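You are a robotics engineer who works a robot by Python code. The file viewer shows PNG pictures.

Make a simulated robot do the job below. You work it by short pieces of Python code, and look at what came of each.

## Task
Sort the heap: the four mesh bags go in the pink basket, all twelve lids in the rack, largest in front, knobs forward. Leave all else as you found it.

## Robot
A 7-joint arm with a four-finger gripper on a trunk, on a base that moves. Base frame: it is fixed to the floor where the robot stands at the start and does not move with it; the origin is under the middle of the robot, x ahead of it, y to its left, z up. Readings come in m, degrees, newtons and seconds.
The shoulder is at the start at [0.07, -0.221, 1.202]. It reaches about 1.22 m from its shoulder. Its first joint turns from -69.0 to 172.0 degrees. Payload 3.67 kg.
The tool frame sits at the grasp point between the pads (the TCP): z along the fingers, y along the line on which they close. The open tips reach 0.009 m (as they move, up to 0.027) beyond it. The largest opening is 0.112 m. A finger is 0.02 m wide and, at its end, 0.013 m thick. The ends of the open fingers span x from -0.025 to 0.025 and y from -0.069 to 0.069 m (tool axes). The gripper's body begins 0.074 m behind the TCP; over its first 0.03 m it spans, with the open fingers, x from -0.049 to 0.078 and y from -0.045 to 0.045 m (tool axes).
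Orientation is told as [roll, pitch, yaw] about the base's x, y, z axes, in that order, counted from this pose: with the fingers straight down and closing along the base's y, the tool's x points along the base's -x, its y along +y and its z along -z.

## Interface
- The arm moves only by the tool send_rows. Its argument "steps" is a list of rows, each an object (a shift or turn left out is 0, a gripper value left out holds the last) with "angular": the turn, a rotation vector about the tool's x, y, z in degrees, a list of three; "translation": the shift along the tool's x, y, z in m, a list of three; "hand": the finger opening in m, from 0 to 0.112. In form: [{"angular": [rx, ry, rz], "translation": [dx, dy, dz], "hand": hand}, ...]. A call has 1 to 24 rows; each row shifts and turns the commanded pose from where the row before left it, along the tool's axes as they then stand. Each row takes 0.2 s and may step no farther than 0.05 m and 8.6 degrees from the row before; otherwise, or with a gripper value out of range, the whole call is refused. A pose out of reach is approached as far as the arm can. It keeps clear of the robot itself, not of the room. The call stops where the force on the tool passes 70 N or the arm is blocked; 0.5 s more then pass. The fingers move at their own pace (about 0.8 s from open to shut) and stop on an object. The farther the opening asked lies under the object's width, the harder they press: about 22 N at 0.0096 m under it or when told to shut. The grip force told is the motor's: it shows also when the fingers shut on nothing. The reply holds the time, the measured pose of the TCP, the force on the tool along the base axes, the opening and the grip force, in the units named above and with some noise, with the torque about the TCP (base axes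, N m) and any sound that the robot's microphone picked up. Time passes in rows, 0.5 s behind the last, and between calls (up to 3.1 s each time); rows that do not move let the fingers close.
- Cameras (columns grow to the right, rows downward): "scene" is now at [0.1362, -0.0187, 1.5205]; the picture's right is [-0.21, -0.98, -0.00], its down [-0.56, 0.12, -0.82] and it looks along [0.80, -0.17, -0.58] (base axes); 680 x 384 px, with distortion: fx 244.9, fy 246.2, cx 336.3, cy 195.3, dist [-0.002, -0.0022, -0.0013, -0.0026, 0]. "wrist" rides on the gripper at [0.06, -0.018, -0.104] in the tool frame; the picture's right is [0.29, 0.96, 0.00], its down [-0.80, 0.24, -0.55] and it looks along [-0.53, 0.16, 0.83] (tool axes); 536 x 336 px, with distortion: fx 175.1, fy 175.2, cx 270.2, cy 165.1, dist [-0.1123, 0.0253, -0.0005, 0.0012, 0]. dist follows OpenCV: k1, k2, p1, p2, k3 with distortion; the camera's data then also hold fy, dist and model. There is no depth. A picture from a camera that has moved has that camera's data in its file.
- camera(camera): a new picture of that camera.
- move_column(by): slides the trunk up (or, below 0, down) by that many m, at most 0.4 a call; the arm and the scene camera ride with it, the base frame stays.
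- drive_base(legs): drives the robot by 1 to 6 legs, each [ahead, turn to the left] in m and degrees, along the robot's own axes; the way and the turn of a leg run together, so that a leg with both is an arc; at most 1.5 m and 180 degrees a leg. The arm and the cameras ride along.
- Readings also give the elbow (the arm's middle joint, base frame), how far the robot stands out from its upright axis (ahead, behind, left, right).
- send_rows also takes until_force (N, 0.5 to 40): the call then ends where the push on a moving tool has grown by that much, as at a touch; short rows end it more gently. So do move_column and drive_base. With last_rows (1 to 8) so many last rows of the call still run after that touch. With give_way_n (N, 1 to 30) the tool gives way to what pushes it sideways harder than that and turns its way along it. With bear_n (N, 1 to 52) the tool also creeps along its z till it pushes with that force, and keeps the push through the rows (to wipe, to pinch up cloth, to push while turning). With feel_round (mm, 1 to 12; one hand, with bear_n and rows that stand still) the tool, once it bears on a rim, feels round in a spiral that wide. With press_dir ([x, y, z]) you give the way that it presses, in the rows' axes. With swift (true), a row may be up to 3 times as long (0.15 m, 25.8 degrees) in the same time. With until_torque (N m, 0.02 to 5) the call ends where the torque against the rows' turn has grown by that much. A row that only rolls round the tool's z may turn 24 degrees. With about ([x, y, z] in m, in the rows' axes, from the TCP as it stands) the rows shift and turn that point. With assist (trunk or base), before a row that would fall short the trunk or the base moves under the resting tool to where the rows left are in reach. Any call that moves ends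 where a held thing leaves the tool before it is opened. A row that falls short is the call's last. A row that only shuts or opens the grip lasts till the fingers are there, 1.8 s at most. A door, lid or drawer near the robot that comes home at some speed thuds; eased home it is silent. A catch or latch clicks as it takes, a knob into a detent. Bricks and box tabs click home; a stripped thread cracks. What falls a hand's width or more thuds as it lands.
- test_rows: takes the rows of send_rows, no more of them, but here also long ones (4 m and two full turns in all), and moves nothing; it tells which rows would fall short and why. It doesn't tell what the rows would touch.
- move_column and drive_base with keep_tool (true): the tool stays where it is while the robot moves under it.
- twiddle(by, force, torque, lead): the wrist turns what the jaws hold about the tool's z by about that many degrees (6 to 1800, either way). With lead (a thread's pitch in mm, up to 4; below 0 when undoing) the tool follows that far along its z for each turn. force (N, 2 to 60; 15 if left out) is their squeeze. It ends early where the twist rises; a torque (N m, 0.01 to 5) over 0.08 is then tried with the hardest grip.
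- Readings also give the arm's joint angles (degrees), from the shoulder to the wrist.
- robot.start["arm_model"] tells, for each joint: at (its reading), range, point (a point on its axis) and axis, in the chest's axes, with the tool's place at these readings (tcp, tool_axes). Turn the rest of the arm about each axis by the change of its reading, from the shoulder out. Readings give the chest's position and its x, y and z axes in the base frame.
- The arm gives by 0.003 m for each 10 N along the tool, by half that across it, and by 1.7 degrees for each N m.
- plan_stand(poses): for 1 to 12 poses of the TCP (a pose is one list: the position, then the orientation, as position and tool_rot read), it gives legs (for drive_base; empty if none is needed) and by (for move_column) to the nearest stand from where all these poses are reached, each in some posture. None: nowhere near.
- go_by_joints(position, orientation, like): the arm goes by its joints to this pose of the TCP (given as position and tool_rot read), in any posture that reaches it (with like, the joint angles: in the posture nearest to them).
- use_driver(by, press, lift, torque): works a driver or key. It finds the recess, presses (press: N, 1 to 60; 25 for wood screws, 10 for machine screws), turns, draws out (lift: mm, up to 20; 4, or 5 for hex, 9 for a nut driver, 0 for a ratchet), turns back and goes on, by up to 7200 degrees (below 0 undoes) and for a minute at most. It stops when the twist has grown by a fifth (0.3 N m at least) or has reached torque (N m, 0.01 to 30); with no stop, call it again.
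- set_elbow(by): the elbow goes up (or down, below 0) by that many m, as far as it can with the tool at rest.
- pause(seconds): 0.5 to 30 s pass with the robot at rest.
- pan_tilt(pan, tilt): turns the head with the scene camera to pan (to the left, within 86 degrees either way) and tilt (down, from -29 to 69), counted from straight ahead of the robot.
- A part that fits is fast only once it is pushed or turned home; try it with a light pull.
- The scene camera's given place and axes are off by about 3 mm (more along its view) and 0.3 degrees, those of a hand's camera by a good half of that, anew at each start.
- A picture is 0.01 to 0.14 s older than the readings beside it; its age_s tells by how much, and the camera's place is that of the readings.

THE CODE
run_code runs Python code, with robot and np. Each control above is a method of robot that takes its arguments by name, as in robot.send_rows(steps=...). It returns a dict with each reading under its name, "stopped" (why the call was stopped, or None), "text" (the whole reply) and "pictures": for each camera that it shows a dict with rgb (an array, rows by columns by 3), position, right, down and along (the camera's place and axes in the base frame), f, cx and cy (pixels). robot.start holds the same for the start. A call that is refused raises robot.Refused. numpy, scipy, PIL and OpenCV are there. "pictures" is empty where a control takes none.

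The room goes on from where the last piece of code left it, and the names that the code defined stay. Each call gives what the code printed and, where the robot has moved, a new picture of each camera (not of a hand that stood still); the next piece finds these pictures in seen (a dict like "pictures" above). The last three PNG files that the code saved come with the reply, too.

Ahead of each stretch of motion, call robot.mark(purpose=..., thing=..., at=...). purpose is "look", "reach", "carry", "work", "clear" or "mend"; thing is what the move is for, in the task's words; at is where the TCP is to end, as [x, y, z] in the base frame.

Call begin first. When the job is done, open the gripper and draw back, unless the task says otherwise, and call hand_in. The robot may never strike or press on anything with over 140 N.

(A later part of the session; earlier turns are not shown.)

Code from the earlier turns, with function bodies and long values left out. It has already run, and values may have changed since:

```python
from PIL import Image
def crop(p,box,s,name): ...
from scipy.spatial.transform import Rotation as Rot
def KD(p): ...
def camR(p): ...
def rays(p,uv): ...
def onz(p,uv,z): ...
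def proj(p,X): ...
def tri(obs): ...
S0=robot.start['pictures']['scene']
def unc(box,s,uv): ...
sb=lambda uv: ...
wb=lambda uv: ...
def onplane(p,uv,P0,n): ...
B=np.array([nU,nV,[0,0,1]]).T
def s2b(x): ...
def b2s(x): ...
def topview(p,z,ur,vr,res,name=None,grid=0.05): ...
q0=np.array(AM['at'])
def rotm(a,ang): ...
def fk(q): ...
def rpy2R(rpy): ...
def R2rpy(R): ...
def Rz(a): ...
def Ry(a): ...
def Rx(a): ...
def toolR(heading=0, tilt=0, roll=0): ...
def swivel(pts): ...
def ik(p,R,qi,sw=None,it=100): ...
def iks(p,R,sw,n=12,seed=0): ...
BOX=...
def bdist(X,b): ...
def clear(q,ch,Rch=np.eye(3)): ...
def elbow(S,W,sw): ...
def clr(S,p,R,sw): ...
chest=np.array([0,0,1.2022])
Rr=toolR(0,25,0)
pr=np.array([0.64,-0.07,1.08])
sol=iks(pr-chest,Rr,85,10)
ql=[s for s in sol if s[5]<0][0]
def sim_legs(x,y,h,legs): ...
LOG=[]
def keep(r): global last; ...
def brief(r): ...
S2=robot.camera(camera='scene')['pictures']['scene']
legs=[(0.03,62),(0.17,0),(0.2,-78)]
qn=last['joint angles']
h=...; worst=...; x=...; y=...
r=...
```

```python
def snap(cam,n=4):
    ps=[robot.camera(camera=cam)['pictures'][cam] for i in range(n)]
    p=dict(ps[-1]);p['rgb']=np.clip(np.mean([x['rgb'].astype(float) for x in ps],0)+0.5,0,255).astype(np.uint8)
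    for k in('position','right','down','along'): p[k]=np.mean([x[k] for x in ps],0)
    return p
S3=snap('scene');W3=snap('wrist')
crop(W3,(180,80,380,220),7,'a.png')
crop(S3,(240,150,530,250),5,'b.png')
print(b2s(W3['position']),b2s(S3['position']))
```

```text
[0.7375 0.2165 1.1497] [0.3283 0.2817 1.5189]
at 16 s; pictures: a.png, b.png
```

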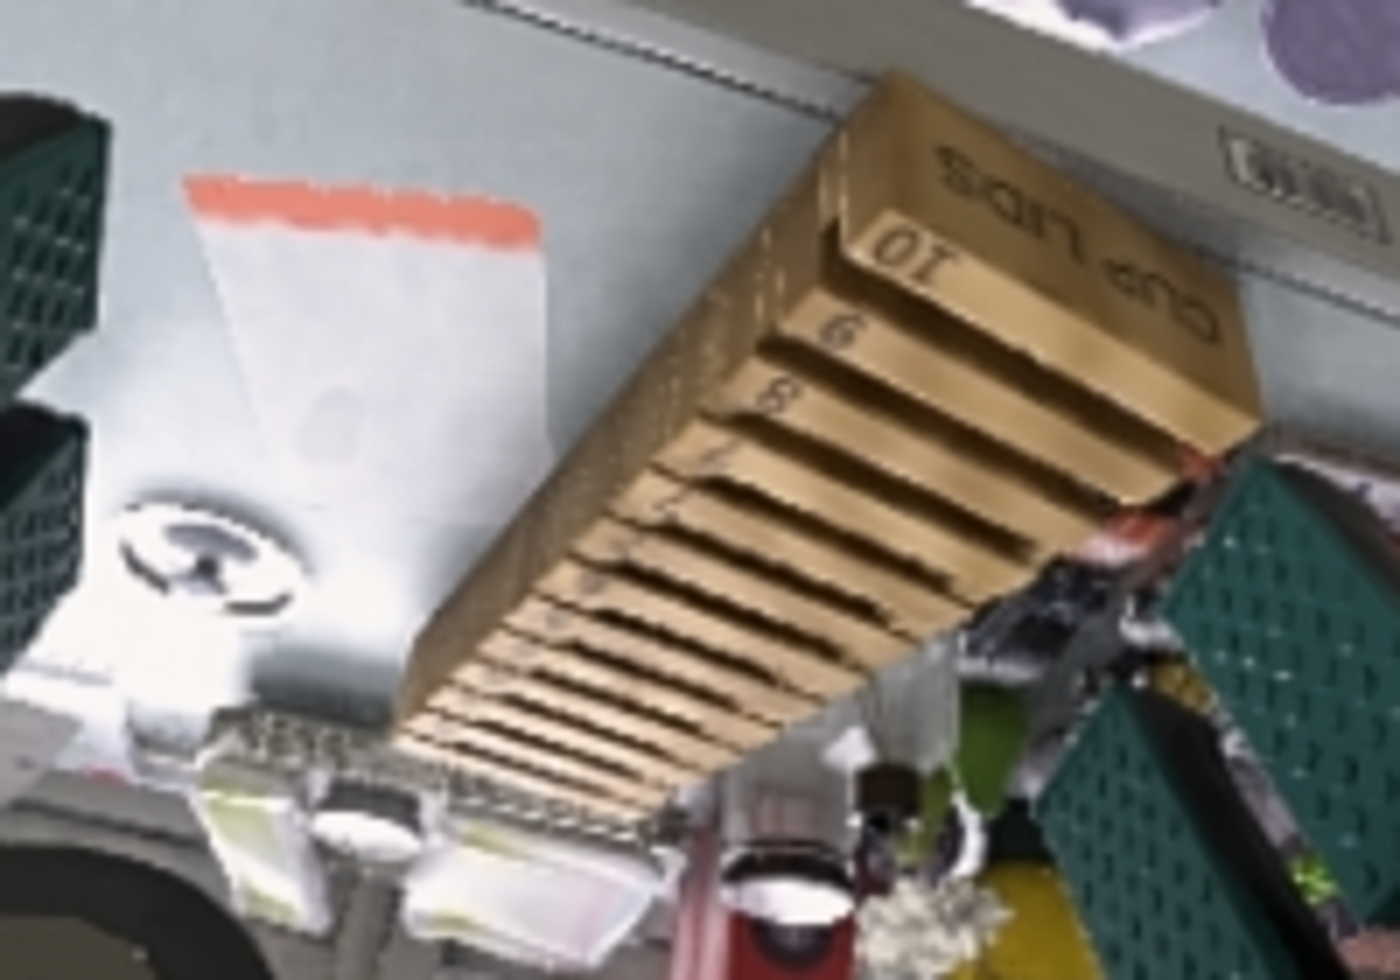

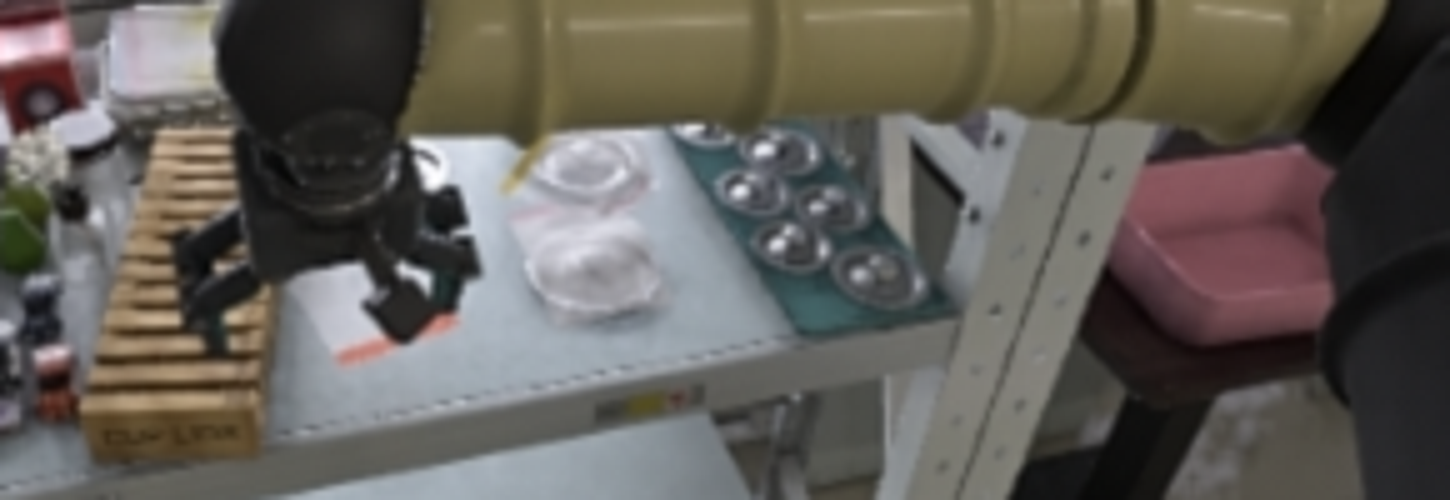

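```python
w3=lambda uv:unc((180,80),7,uv); s3=lambda uv:unc((240,150),5,uv); s2=lambda uv:unc((0,0),2,uv)
def T(n,obs):
    X,e=tri(obs);print(n,b2s(X),[tuple(x) for x in np.array(e).tolist()]);return b2s(X)
T('rack top FR',[(W3,w3((885,208))),(S3,s3((265,405))),(S0,sb((390,408)))])
T('rack top FL',[(W3,w3((1265,418))),(S3,s3((82,408))),(S0,sb((253,392)))])
T('rack bot FR',[(W3,w3((893,70))),(S3,s3((262,458))),(S0,sb((388,455)))])
T('rack top BR',[(W3,w3((390,742))),(S0,sb((525,215)))])
T('rack top BL',[(W3,w3((635,820))),(S3,s3((158,130))),(S0,sb((418,205)))])
T('red zip R',[(W3,w3((182,178))),(S3,s3((460,325))),(S0,sb((597,393)))])
T('red zip L',[(W3,w3((540,208))),(S3,s3((340,366))),(S0,sb((485,407)))])
T('arrow',[(W3,(122,24)),(S3,s3((678,400))),(S0,sb((757,491)))])
T('basket BR',[(S3,s3((1305,147))),(S2,s2((1004,373)))])
T('basket FL',[(S3,s3((1195,303))),(S2,s2((922,420)))])
T('table FL',[(S3,s3((1150,403))),(S2,s2((897,455)))])
topview(W3,0.955,(0.86,1.28),(0.15,0.45),0.0004,'a.png')
crop(S2,(420,165,530,240),10,'b.png')
```

```text
rack top FR [0.8783 0.2761 0.9627] [(-2.9, -1.1), (-0.1, -0.1), (-1.0, -0.1)]
rack top FL [0.9062 0.3872 0.9562] [(-0.2, 0.8), (-0.1, 1.1), (0.3, -0.5)]
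rack bot FR [0.8813 0.2826 0.9131] [(-0.5, -0.1), (0.1, -0.3), (-0.3, 0.2)]
rack top BR [1.2048 0.2161 0.9528] [(0.3, 1.4), (0.4, 0.8)]
rack top BL [1.2185 0.3241 0.9558] [(0.3, 0.9), (-0.2, 0.1), (0.5, 0.5)]
red zip R [0.9748 0.1266 0.9089] [(-0.4, 0.8), (0.2, -0.1), (-0.3, 0.5)]
red zip L [0.9536 0.2188 0.9083] [(-0.5, 1.2), (0.3, 0.3), (-0.3, 0.2)]
arrow [ 0.8854 -0.01    0.8816] [(-1.6, 1.4), (-0.3, 0.3), (-0.2, 0.5)]
basket BR [ 1.145  -0.8476  0.7812] [(-0.0, 0.1), (0.0, -0.1)]
basket FL [ 0.9676 -0.5623  0.7787] [(0.0, -0.1), (-0.1, 0.1)]
table FL [ 0.9246 -0.5084  0.7086] [(0.1, -0.4), (-0.2, 0.4)]
at 16 s; pictures: a.png, b.png
```

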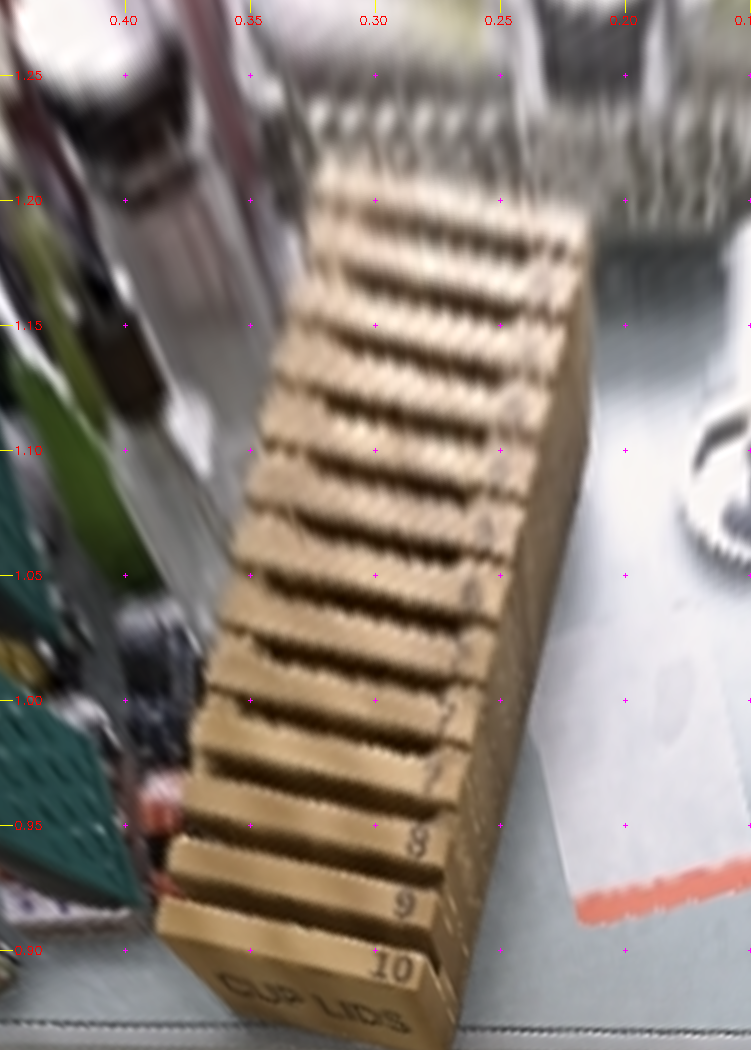

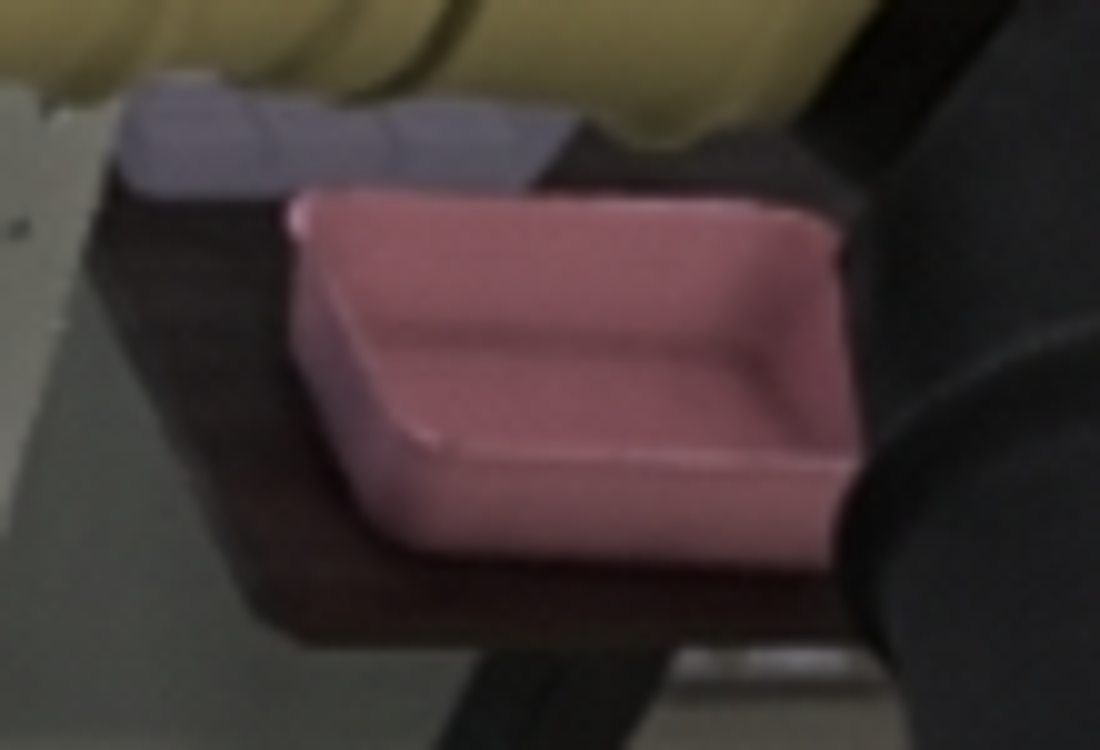

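```python
from scipy.spatial.transform import Slerp, RotationSpline
from scipy.ndimage import gaussian_filter1d
def cur(r=None):
    r=r or last
    return b2s(r['position']),B.T@rpy2R(r['tool_rot'])
def path(wps,start=None,step=0.04,astep=8.0,smooth=0.025,ease=True,nmin=2):
    """wps: (pos_s,R_s or None,hand or None). returns list of (p,R,hand)"""
    p0,Ra=start if start is not None else cur()
    h0=HAND[0];W=[(np.array(p0,float),Ra,h0)]
    for w in wps: W.append((np.array(w[0],float),W[-1][1] if w[1] is None else w[1],W[-1][2] if len(w)<3 or w[2] is None else w[2]))
    c=[0]
    for a,b in zip(W[:-1],W[1:]):
        c.append(c[-1]+max(np.linalg.norm(b[0]-a[0])/step,np.degrees(Rot.from_matrix(a[1].T@b[1]).magnitude())/astep,1e-3))
    c=np.array(c);N=600;s=np.linspace(0,c[-1],N)
    P=np.array([np.interp(s,c,[w[0][i] for w in W]) for i in range(3)]).T
    Q=Slerp(c,Rot.from_matrix([w[1] for w in W]))(np.clip(s,0,c[-1])).as_quat()
    for i in range(1,N):
        if Q[i]@Q[i-1]<0: Q[i]*=-1
    H=np.interp(s,c,[w[2] for w in W])
    if smooth and len(W)>2:
        sg=smooth/step/(c[-1]/N);k=min(N-1,int(4*sg)+1)
        def sm(A):
            E=np.r_[2*A[0]-A[k:0:-1],A,2*A[-1]-A[-2:-k-2:-1]];return gaussian_filter1d(E,sg,axis=0)[k:k+N]
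        P=sm(P);Q=sm(Q)
    Rs=Rot.from_quat(Q)
    d=np.maximum(np.linalg.norm(np.diff(P,axis=0),axis=1)/step,np.degrees((Rs[:-1].inv()*Rs[1:]).magnitude())/astep)+1e-9
    cc=np.r_[0,np.cumsum(d)];tot=cc[-1]
    n=max(nmin,int(np.ceil(tot+(1.2 if ease else 0))))
    w=np.ones(n)
    if ease and n>=3: w[0]=0.5;w[-1]=0.4
    if ease and n>=6: w[-2]=0.9
    f=np.cumsum(w)/w.sum()*tot
    idx=np.interp(f,cc,np.arange(N));out=[];sl=Slerp(np.arange(N),Rs)
    for i in idx:
        out.append((np.array([np.interp(i,np.arange(N),P[:,j]) for j in range(3)]),sl(min(i,N-1)).as_matrix(),float(np.interp(i,np.arange(N),H))))
    out[-1]=(W[-1][0],W[-1][1],W[-1][2])
    return out
def torows(poses,start=None,hand='final'):
    p,R=start if start is not None else cur();rows=[];hp=HAND[0]
    for pn,Rn,h in poses:
        row=dict(translation=[float(x) for x in R.T@(pn-p)],angular=[float(x) for x in np.degrees(Rot.from_matrix(R.T@Rn).as_rotvec())])
        if h is not None and (abs(h-hp)>=0.004 or (abs(h-hp)>1e-6 and abs(h-poses[-1][2])<1e-9)): row['hand']=float(np.clip(h,0,0.112));hp=h
        rows.append(row);p,R=pn,Rn
    return rows
HAND=[0.112]
def chestframe(r=None):
    r=r or last
    return b2s(r['chest position']),B.T@np.array(r['chest axes']).T
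def simulate(poses,q=None,sw=None,verbose=False):
    c,Rc=chestframe();q=np.array(last['joint angles'] if q is None else q,float);worst=(9,);qs=[]
    for i,(p,R,h) in enumerate(poses):
        q,ok=ik(Rc.T@(p-c),Rc.T@R,q,sw);k=clear(q,c,Rc);qs.append(q)
        if not ok: print('  ik fail row',i)
        if k[0]<worst[0]: worst=k+(i,)
        if verbose: print(i,p.round(3),q.round(0),round(swivel(fk(q)[2])),k)
    print('sim: n',len(poses),'end q',q.round(0),'sw',round(swivel(fk(q)[2])),'worst',worst)
    return q
def send(poses,start=None,**kw):
    rows=torows(poses,start)
    for i in range(0,len(rows),24):
        r=keep(robot.send_rows(steps=rows[i:i+24],**kw))
        for x in rows[i:i+24]:
            if 'hand' in x: HAND[0]=x['hand']
        if r['stopped']: break
    brief(r);print('   sw',round(swivel(fk(r['joint angles'])[2])),'clear',clear(r['joint angles'],*chestframe()),'err',(cur()[0]-poses[-1][0]).round(4))
    return r
def mark(purpose,thing,p): robot.mark(purpose=purpose,thing=thing,at=[round(float(v),4) for v in s2b(p)])
P=path([([0.95,0.19,1.06],toolR(6,8,0),0.05),([1.005,0.178,1.01],toolR(10,0,0),0.045)])
simulate(P)
mark('reach','mesh bag with the red zip',[1.005,0.178,0.935])
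r=send(P)
W4=snap('wrist');S4=snap('scene')
crop(W4,(0,0,536,336),3,'a.png')
```

```text
sim: n 7 end q [ 90.  36.  93.  92. -90. -93.  46.] sw 88 worst (np.float64(0.014), 'upper', 1, 2)
t 17.6 pos_s [1.0054 0.1817 1.0102] rpy [0.3, -0.1, -4.6] F [-0.1, 0.1, 0.0] w 0.0453 gf 0.1 stopped None
   q [90.2, 36.4, 92.8, 92.1, -89.7, -92.6, 45.8] elbow_s [ 0.704 -0.195  1.206] chest_s [0.195 0.303 1.202]
    ["joints allow a turn about the tool's z of: [120.0, -210.0]"]
   sw 88 clear (np.float64(0.062), 'upper', 1) err [0.0004 0.0037 0.0002]
at 18 s; pictures: scene, wrist, a.png
```

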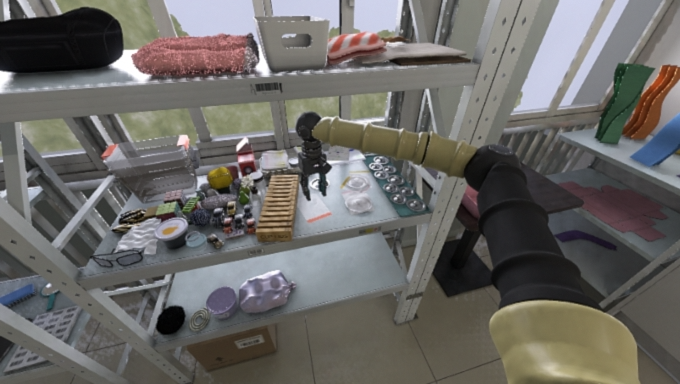

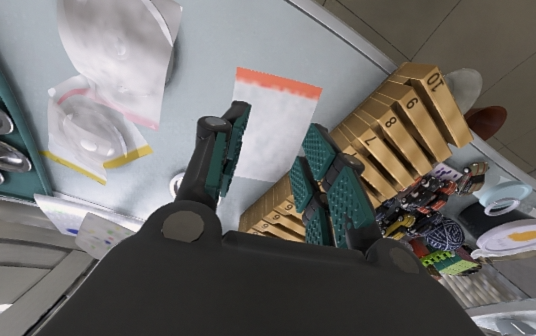

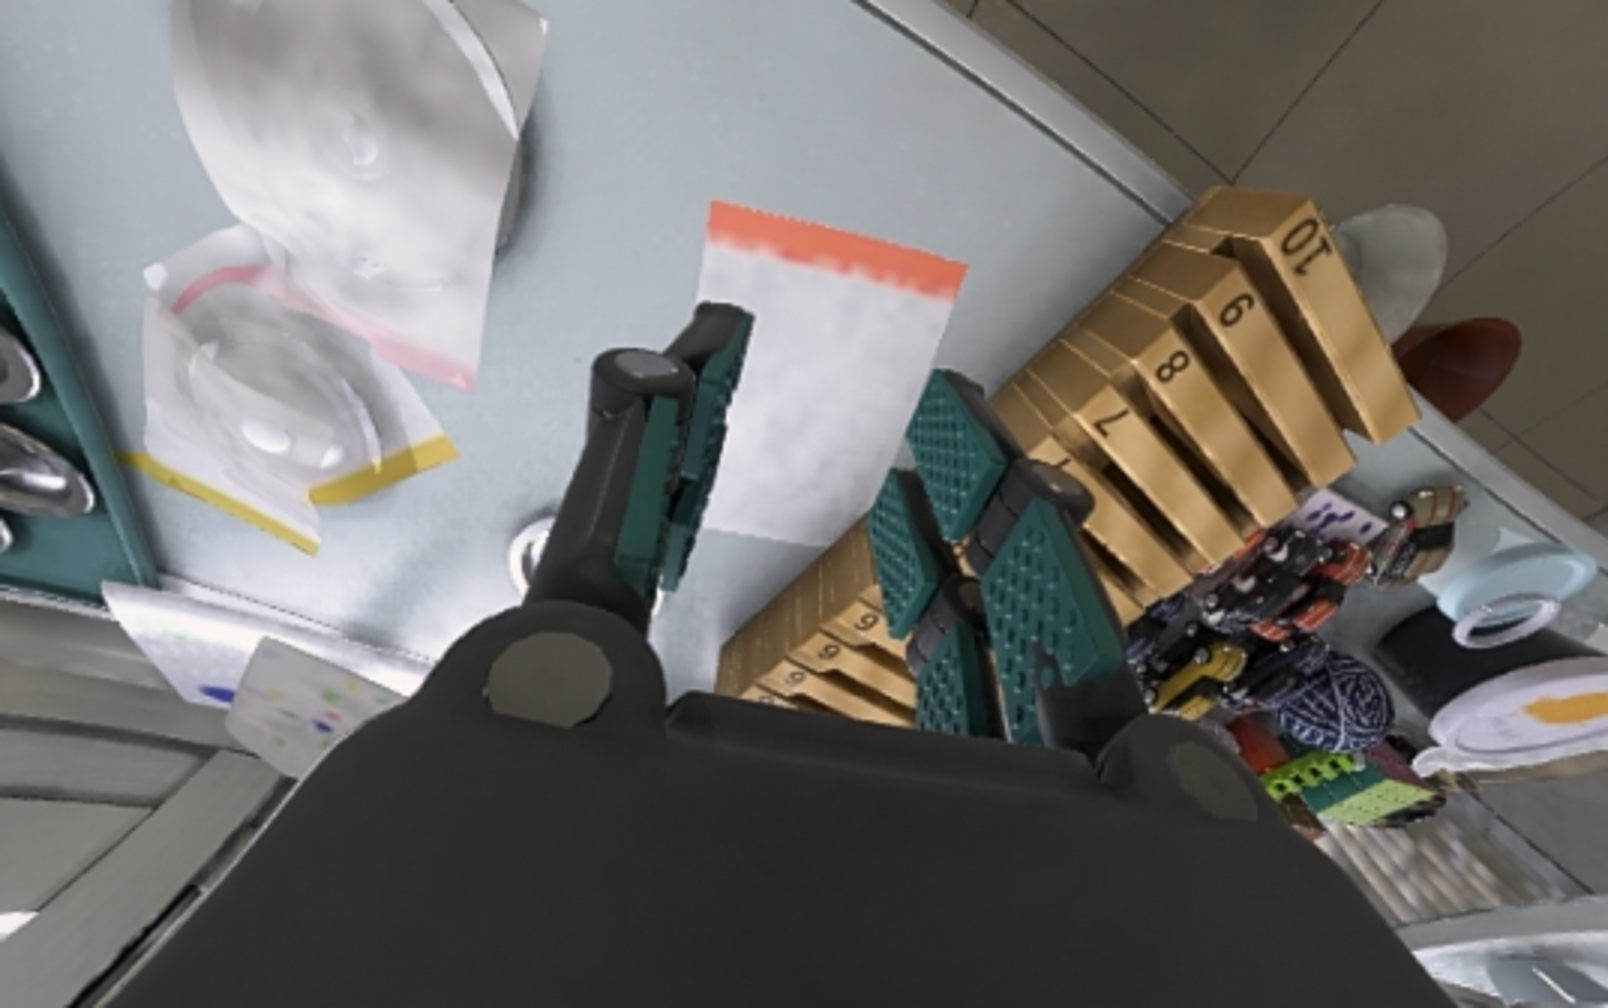

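```python
def now():
    r=robot.camera(camera='wrist');
    if 'position' in r: keep(r)
    return r
r=now();print(r['text']);print(cur()[0])
topview(W4,0.908,(0.9,1.3),(-0.15,0.3),0.0004,'a.png')
topview(W4,0.957,(0.86,1.2),(0.18,0.42),0.0003,'b.png')
crop(W4,(320,50,490,210),7,'c.png')
```

```text
taken
[1.0054 0.1817 1.0102]
at 18 s; pictures: a.png, b.png, c.png
```

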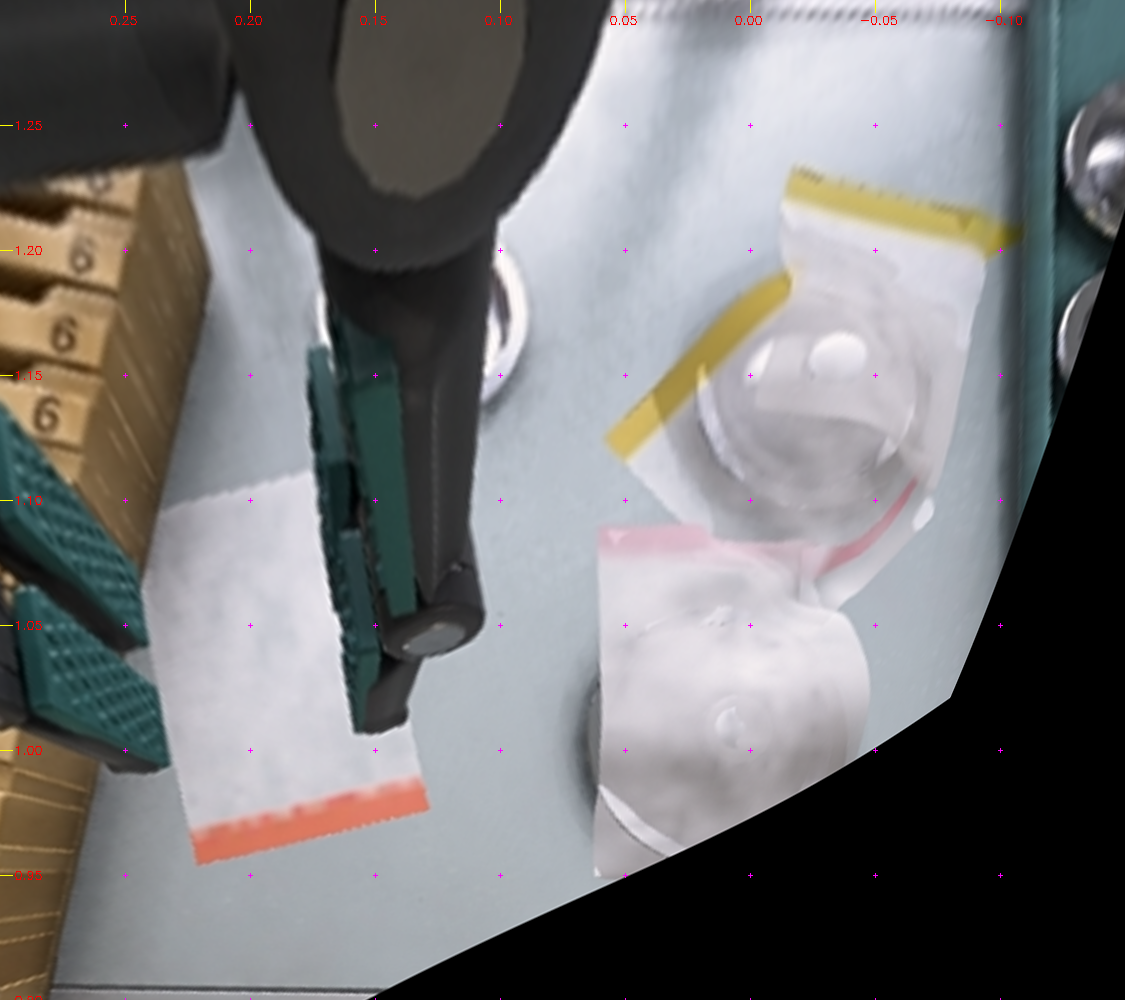

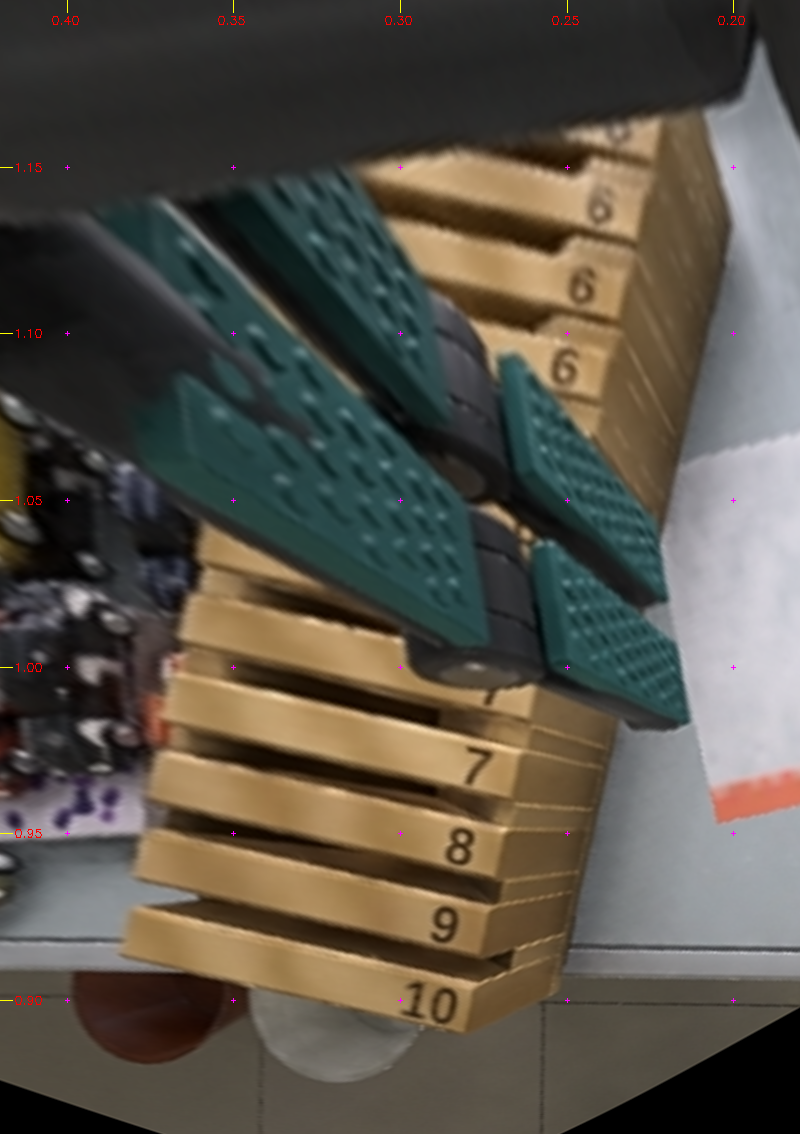

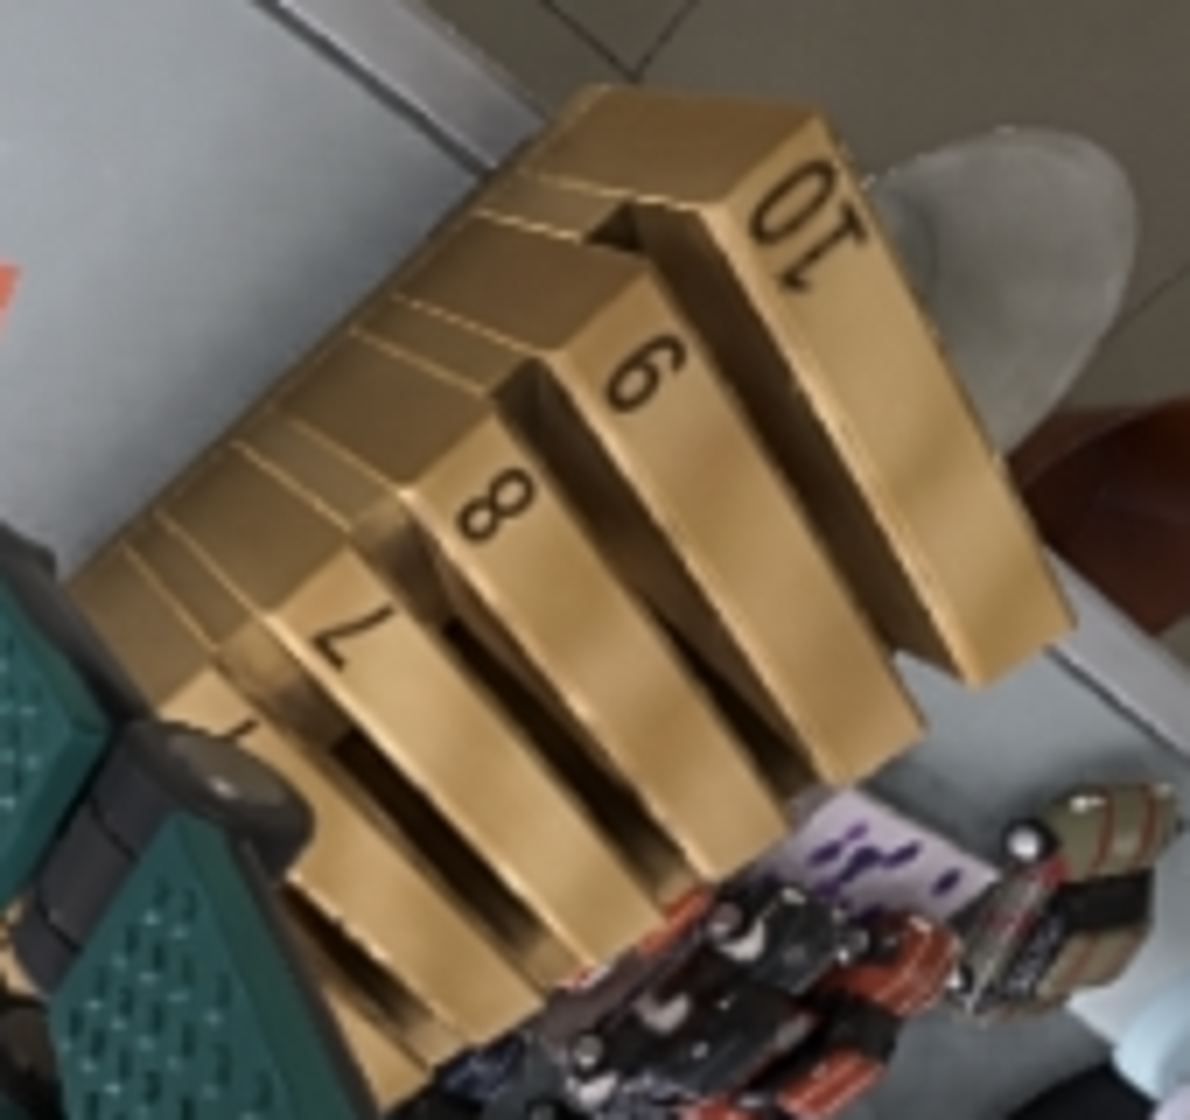

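```python
Rb=toolR(12,0,0)
P=path([([1.022,0.184,0.946],Rb,0.045)],step=0.03)
r=send(P)
P=path([([1.022,0.184,0.925],Rb,0.045)],step=0.003,ease=False)
r=send(P,until_force=3)
W5=snap('wrist');crop(W5,(0,0,536,336),3,'a.png')
```

```text
t 18.8 pos_s [1.0201 0.1824 0.9437] rpy [-0.2, 0.0, -2.6] F [0.7, 0.4, 0.4] w 0.0453 gf 0.0 stopped None
   q [87.1, 35.1, 90.3, 89.5, -92.6, -88.7, 42.5] elbow_s [ 0.712 -0.187  1.176] chest_s [0.194 0.303 1.202]
    ["joints allow a turn about the tool's z of: [130.0, -210.0]"]
   sw 89 clear (np.float64(0.057), 'rack', 2) err [-0.0019 -0.0016 -0.0023]
t 20.9 pos_s [1.0227 0.1806 0.9298] rpy [-0.2, -0.1, -2.6] F [0.3, -1.2, 2.0] w 0.0453 gf 0.5 stopped stopped in row 7: the force on the tool changed by as much as was asked; the commanded pose now lies on the row's line, as far along as the tool got
   q [85.9, 34.9, 90.2, 88.9, -93.5, -87.9, 42.1] elbow_s [ 0.71  -0.184  1.17 ] chest_s [0.195 0.303 1.202]
    ["joints allow a turn about the tool's z of: [130.0, -210.0]", "stopped in row 7: the force on the tool changed by as much as was asked; the commanded pose now lies on the row's line, as far along as the tool got"]
   sw 89 clear (np.float64(0.041), 'rack', 2) err [ 0.0007 -0.0034  0.0048]
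at 21 s; pictures: scene, wrist, a.png
```

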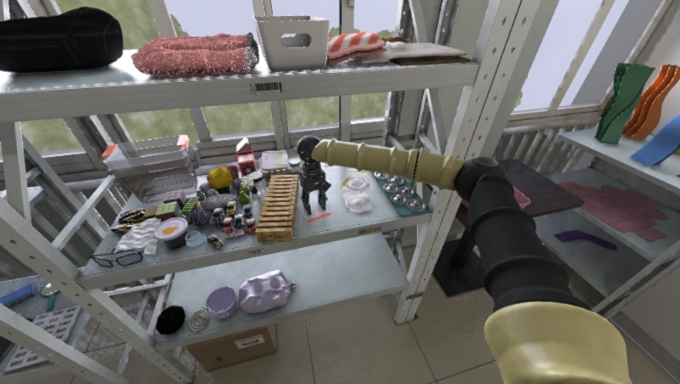

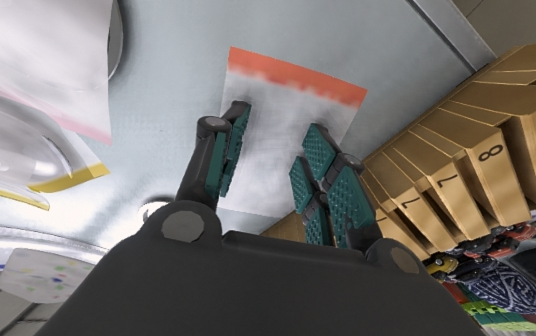

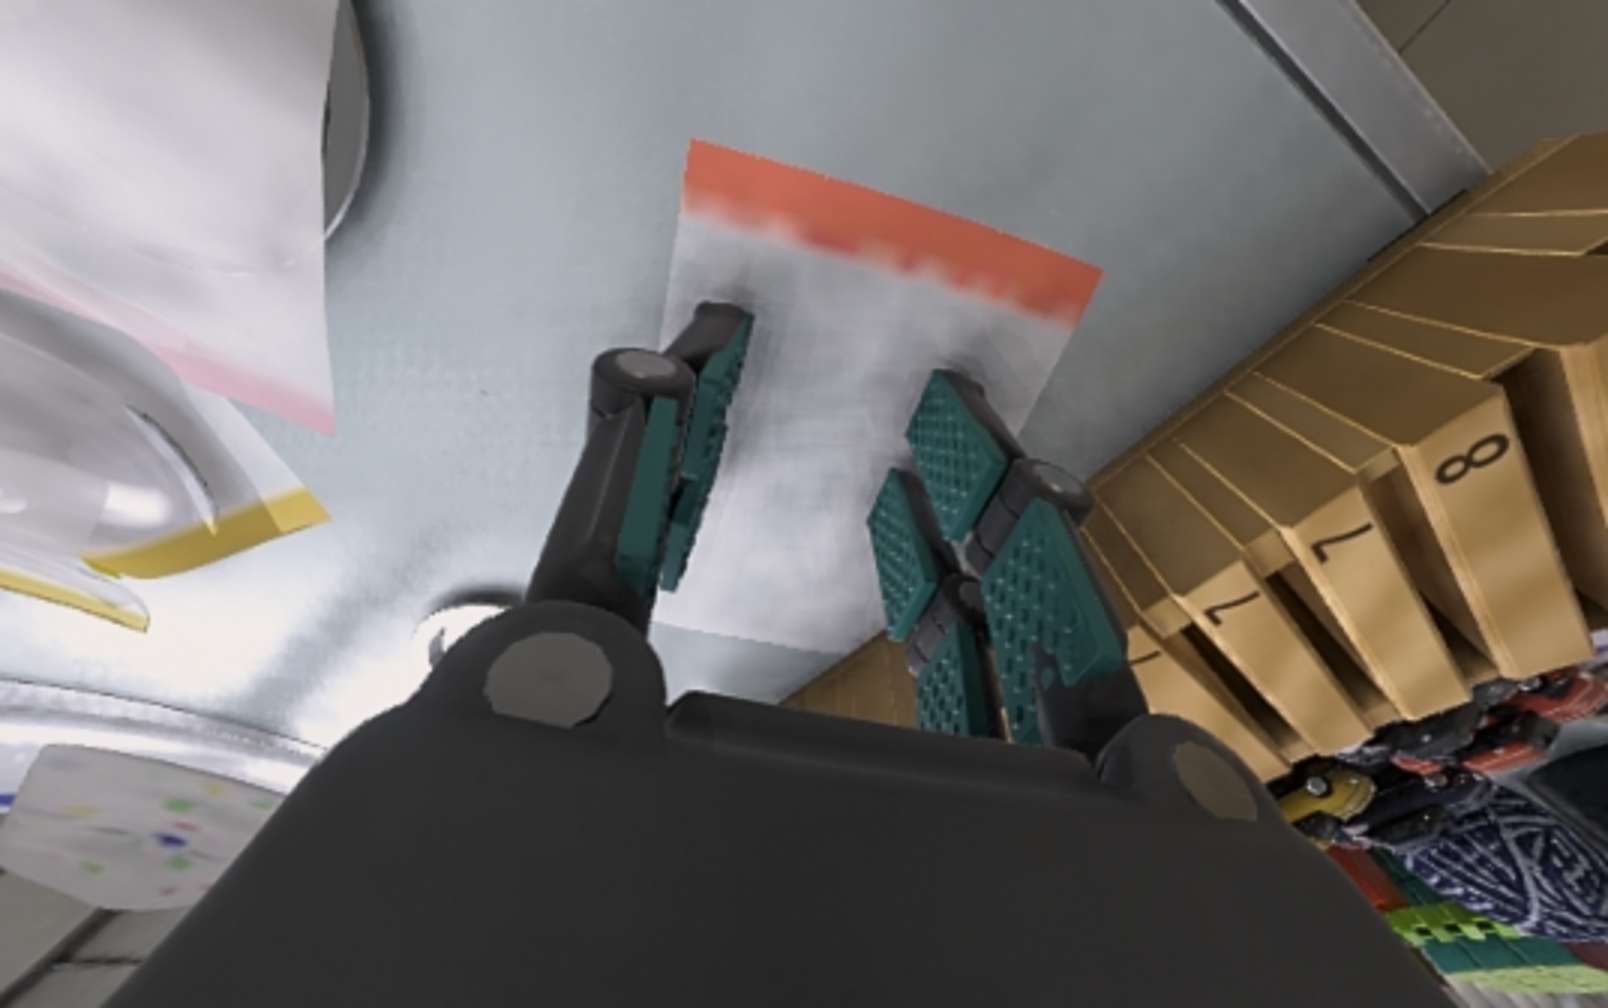

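```python
mark('work','mesh bag with the red zip',[1.022,0.181,0.932])
r=keep(robot.send_rows(steps=[dict(),dict(hand=0.0),dict()],bear_n=5));HAND[0]=0;brief(r)
W6=snap('wrist',2);crop(W6,(0,0,536,336),2,'a.png')
```

```text
t 26.4 pos_s [1.0226 0.1816 0.9274] rpy [0.0, 0.1, -2.7] F [0.1, 0.6, 4.0] w 0.0045 gf 4.3 stopped None
   q [86.1, 34.8, 89.9, 88.6, -93.1, -87.5, 42.0] elbow_s [ 0.71  -0.184  1.172] chest_s [0.195 0.303 1.202]
    ['mean force: [0.66, 0.58, 4.49]', "joints allow a turn about the tool's z of: [130.0, -210.0]"]
at 26 s; pictures: scene, wrist, a.png
```

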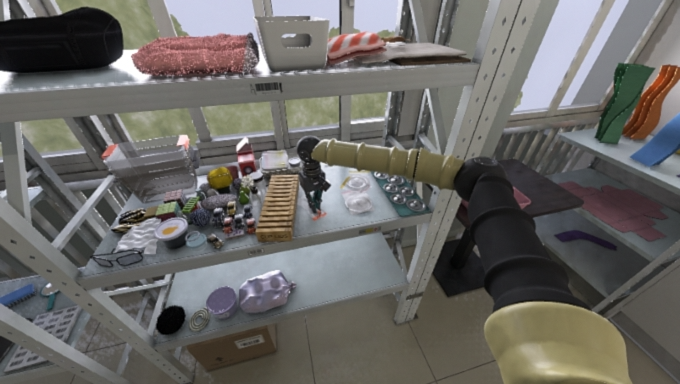

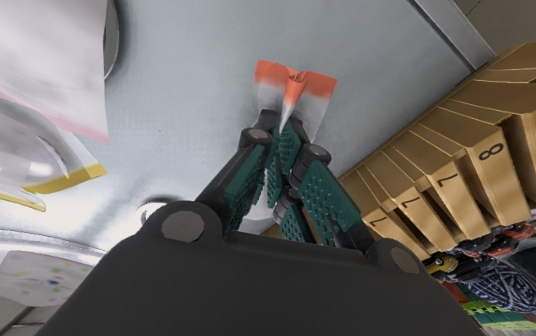

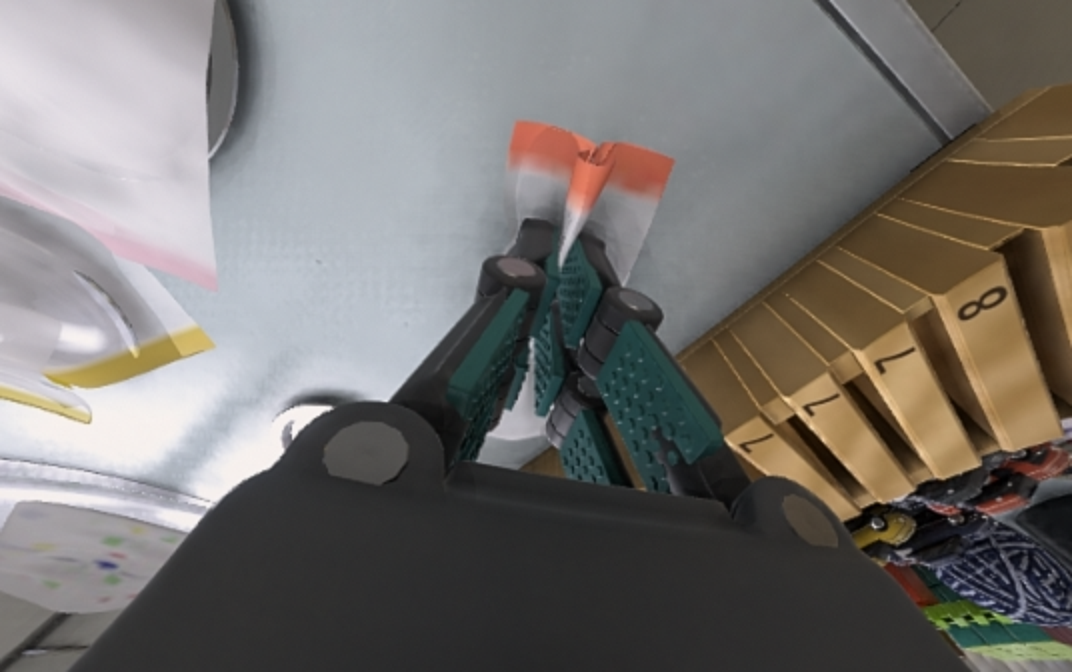

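```python
BOX['table']=([0.92,-1.3,0],[1.6,-0.5,0.79])
Rk=toolR(-42,48,0);pk=np.array([1.035,-0.685,0.83])
P=path([([1.01,0.175,0.99],toolR(10,2,0)),([0.90,0.05,1.02],toolR(0,12,0)),([0.76,-0.2,1.01],toolR(-15,22,0)),([0.77,-0.42,0.99],toolR(-30,32,0)),([0.99,-0.645,0.93],toolR(-40,45,0)),(pk,Rk)],step=0.048,smooth=0.04)
simulate(P,verbose=True);simulate(P,sw=89)
print(robot.test_rows(steps=torows(P[1::2]+[P[-1]]))['text'])
```

```text
0 [1.016 0.177 0.949] [ 87.  36.  90.  91. -93. -88.  44.] 89 (np.float64(0.062), 'rack', 2)
1 [0.996 0.158 0.985] [ 89.  40.  91.  96. -93. -89.  48.] 89 (np.float64(0.086), 'upper', 1)
2 [0.967 0.126 1.001] [ 90.  45.  92. 103. -94. -89.  52.] 89 (np.float64(0.071), 'upper', 1)
3 [0.937 0.092 1.01 ] [ 91.  51.  92. 109. -96. -88.  55.] 89 (np.float64(0.063), 'upper', 1)
4 [0.909 0.056 1.016] [ 91.  57.  93. 115. -98. -87.  58.] 88 (np.float64(0.061), 'upper', 1)
5 [0.883 0.018 1.018] [ 91.  62.  93. 119. -99. -86.  59.] 88 (np.float64(0.07), 'upper', 1)
6 [ 0.86  -0.022  1.017] [  91.   68.   93.  122. -101.  -85.   59.] 88 (np.float64(0.087), 'upper', 1)
7 [ 0.837 -0.062  1.016] [  91.   74.   93.  125. -102.  -84.   59.] 88 (np.float64(0.107), 'upper', 1)
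8 [ 0.815 -0.103  1.014] [  90.   79.   93.  127. -104.  -83.   58.] 89 (np.float64(0.115), 'side', 2)
9 [ 0.792 -0.143  1.012] [  90.   85.   93.  129. -105.  -81.   56.] 89 (np.float64(0.105), 'side', 2)
10 [ 0.773 -0.185  1.01 ] [  90.   90.   92.  129. -106.  -79.   55.] 89 (np.float64(0.105), 'side', 2)
11 [ 0.764 -0.23   1.007] [  89.   95.   92.  128. -108.  -76.   53.] 90 (np.float64(0.107), 'side', 2)
12 [ 0.764 -0.276  1.003] [  89.   97.   91.  126. -110.  -74.   51.] 90 (np.float64(0.11), 'side', 2)
13 [ 0.766 -0.322  0.999] [  88.   99.   91.  123. -111.  -71.   50.] 91 (np.float64(0.11), 'side', 2)
14 [ 0.769 -0.368  0.995] [  88.  101.   90.  119. -113.  -68.   50.] 91 (np.float64(0.109), 'side', 2)
15 [ 0.779 -0.412  0.989] [  88.  101.   89.  115. -115.  -65.   49.] 92 (np.float64(0.108), 'side', 2)
16 [ 0.803 -0.451  0.981] [  87.   99.   88.  109. -116.  -62.   49.] 93 (np.float64(0.102), 'side', 2)
17 [ 0.833 -0.485  0.973] [  87.   96.   87.  103. -118.  -59.   49.] 94 (np.float64(0.098), 'side', 2)
18 [ 0.865 -0.517  0.964] [  87.   93.   86.   97. -119.  -55.   49.] 95 (np.float64(0.103), 'side', 2)
19 [ 0.897 -0.55   0.955] [  86.   89.   86.   90. -119.  -52.   49.] 96 (np.float64(0.106), 'side', 1)
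20 [ 0.928 -0.582  0.947] [  85.   86.   85.   83. -119.  -49.   48.] 97 (np.float64(0.114), 'side', 1)
21 [ 0.96  -0.614  0.936] [  84.   81.   84.   75. -119.  -45.   47.] 99 (np.float64(0.13), 'side', 1)
22 [ 0.989 -0.643  0.915] [  83.   77.   84.   66. -118.  -40.   47.] 101 (np.float64(0.145), 'side', 1)
23 [ 1.011 -0.664  0.881] [  80.   72.   83.   58. -117.  -35.   47.] 104 (np.float64(0.119), 'table', 2)
24 [ 1.028 -0.679  0.846] [  77.   68.   82.   50. -115.  -31.   46.] 107 (np.float64(0.082), 'table', 2)
25 [ 1.035 -0.685  0.83 ] [  75.   66.   82.   46. -113.  -28.   45.] 108 (np.float64(0.065), 'table', 2)
sim: n 26 end q [  75.   66.   82.   46. -113.  -28.   45.] sw 108 worst (np.float64(0.061), 'upper', 1, 4)
  ik fail row 19
  ik fail row 20
  ik fail row 21
  ik fail row 22
  ik fail row 23
  ik fail row 24
  ik fail row 25
sim: n 26 end q [ 170.   93.  -39.   76. -122.  -45.   44.] sw 131 worst (np.float64(0.061), 'upper', 1, 4)
every row is in reach
at 26 s; pictures: scene, wrist
```

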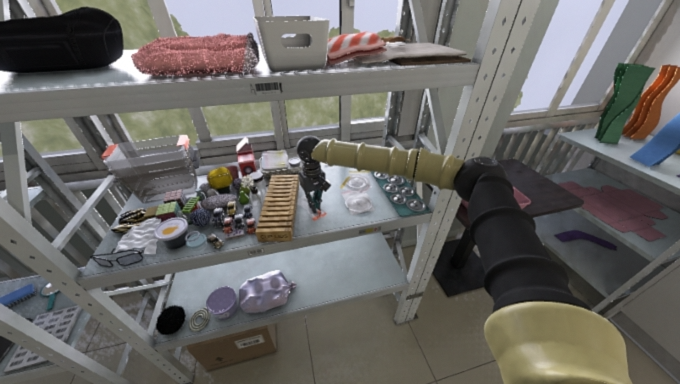

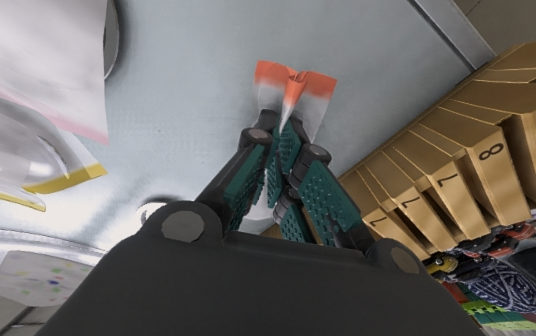

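```python
mark('carry','mesh bag with the red zip',pk)
P=path([([1.01,0.175,0.99],toolR(10,2,0)),([0.90,0.05,1.02],toolR(0,12,0)),([0.77,-0.2,1.01],toolR(-15,22,0)),([0.78,-0.42,0.99],toolR(-30,32,0)),([0.99,-0.645,0.92],toolR(-40,45,0))],step=0.048,smooth=0.04)
print(len(P));r=send(P)
W7=snap('wrist',2);S7=snap('scene',2);crop(W7,(0,0,536,336),2,'a.png');crop(S7,(400,120,600,260),5,'b.png')
```

```text
23
t 31.6 pos_s [ 0.9907 -0.6526  0.9192] rpy [-0.1, -45.2, -54.3] F [0.4, 0.2, 0.1] w 0.0034 gf 2.1 stopped None
   q [85.7, 78.0, 82.9, 70.3, -122.3, -43.7, 49.7] elbow_s [ 0.409 -0.415  1.183] chest_s [0.196 0.269 1.203]
    ["joints allow a turn about the tool's z of: [130.0, -220.0]"]
   sw 99 clear (np.float64(0.155), 'side', 1) err [ 0.0007 -0.0076 -0.0008]
at 32 s; pictures: scene, wrist, a.png, b.png
```

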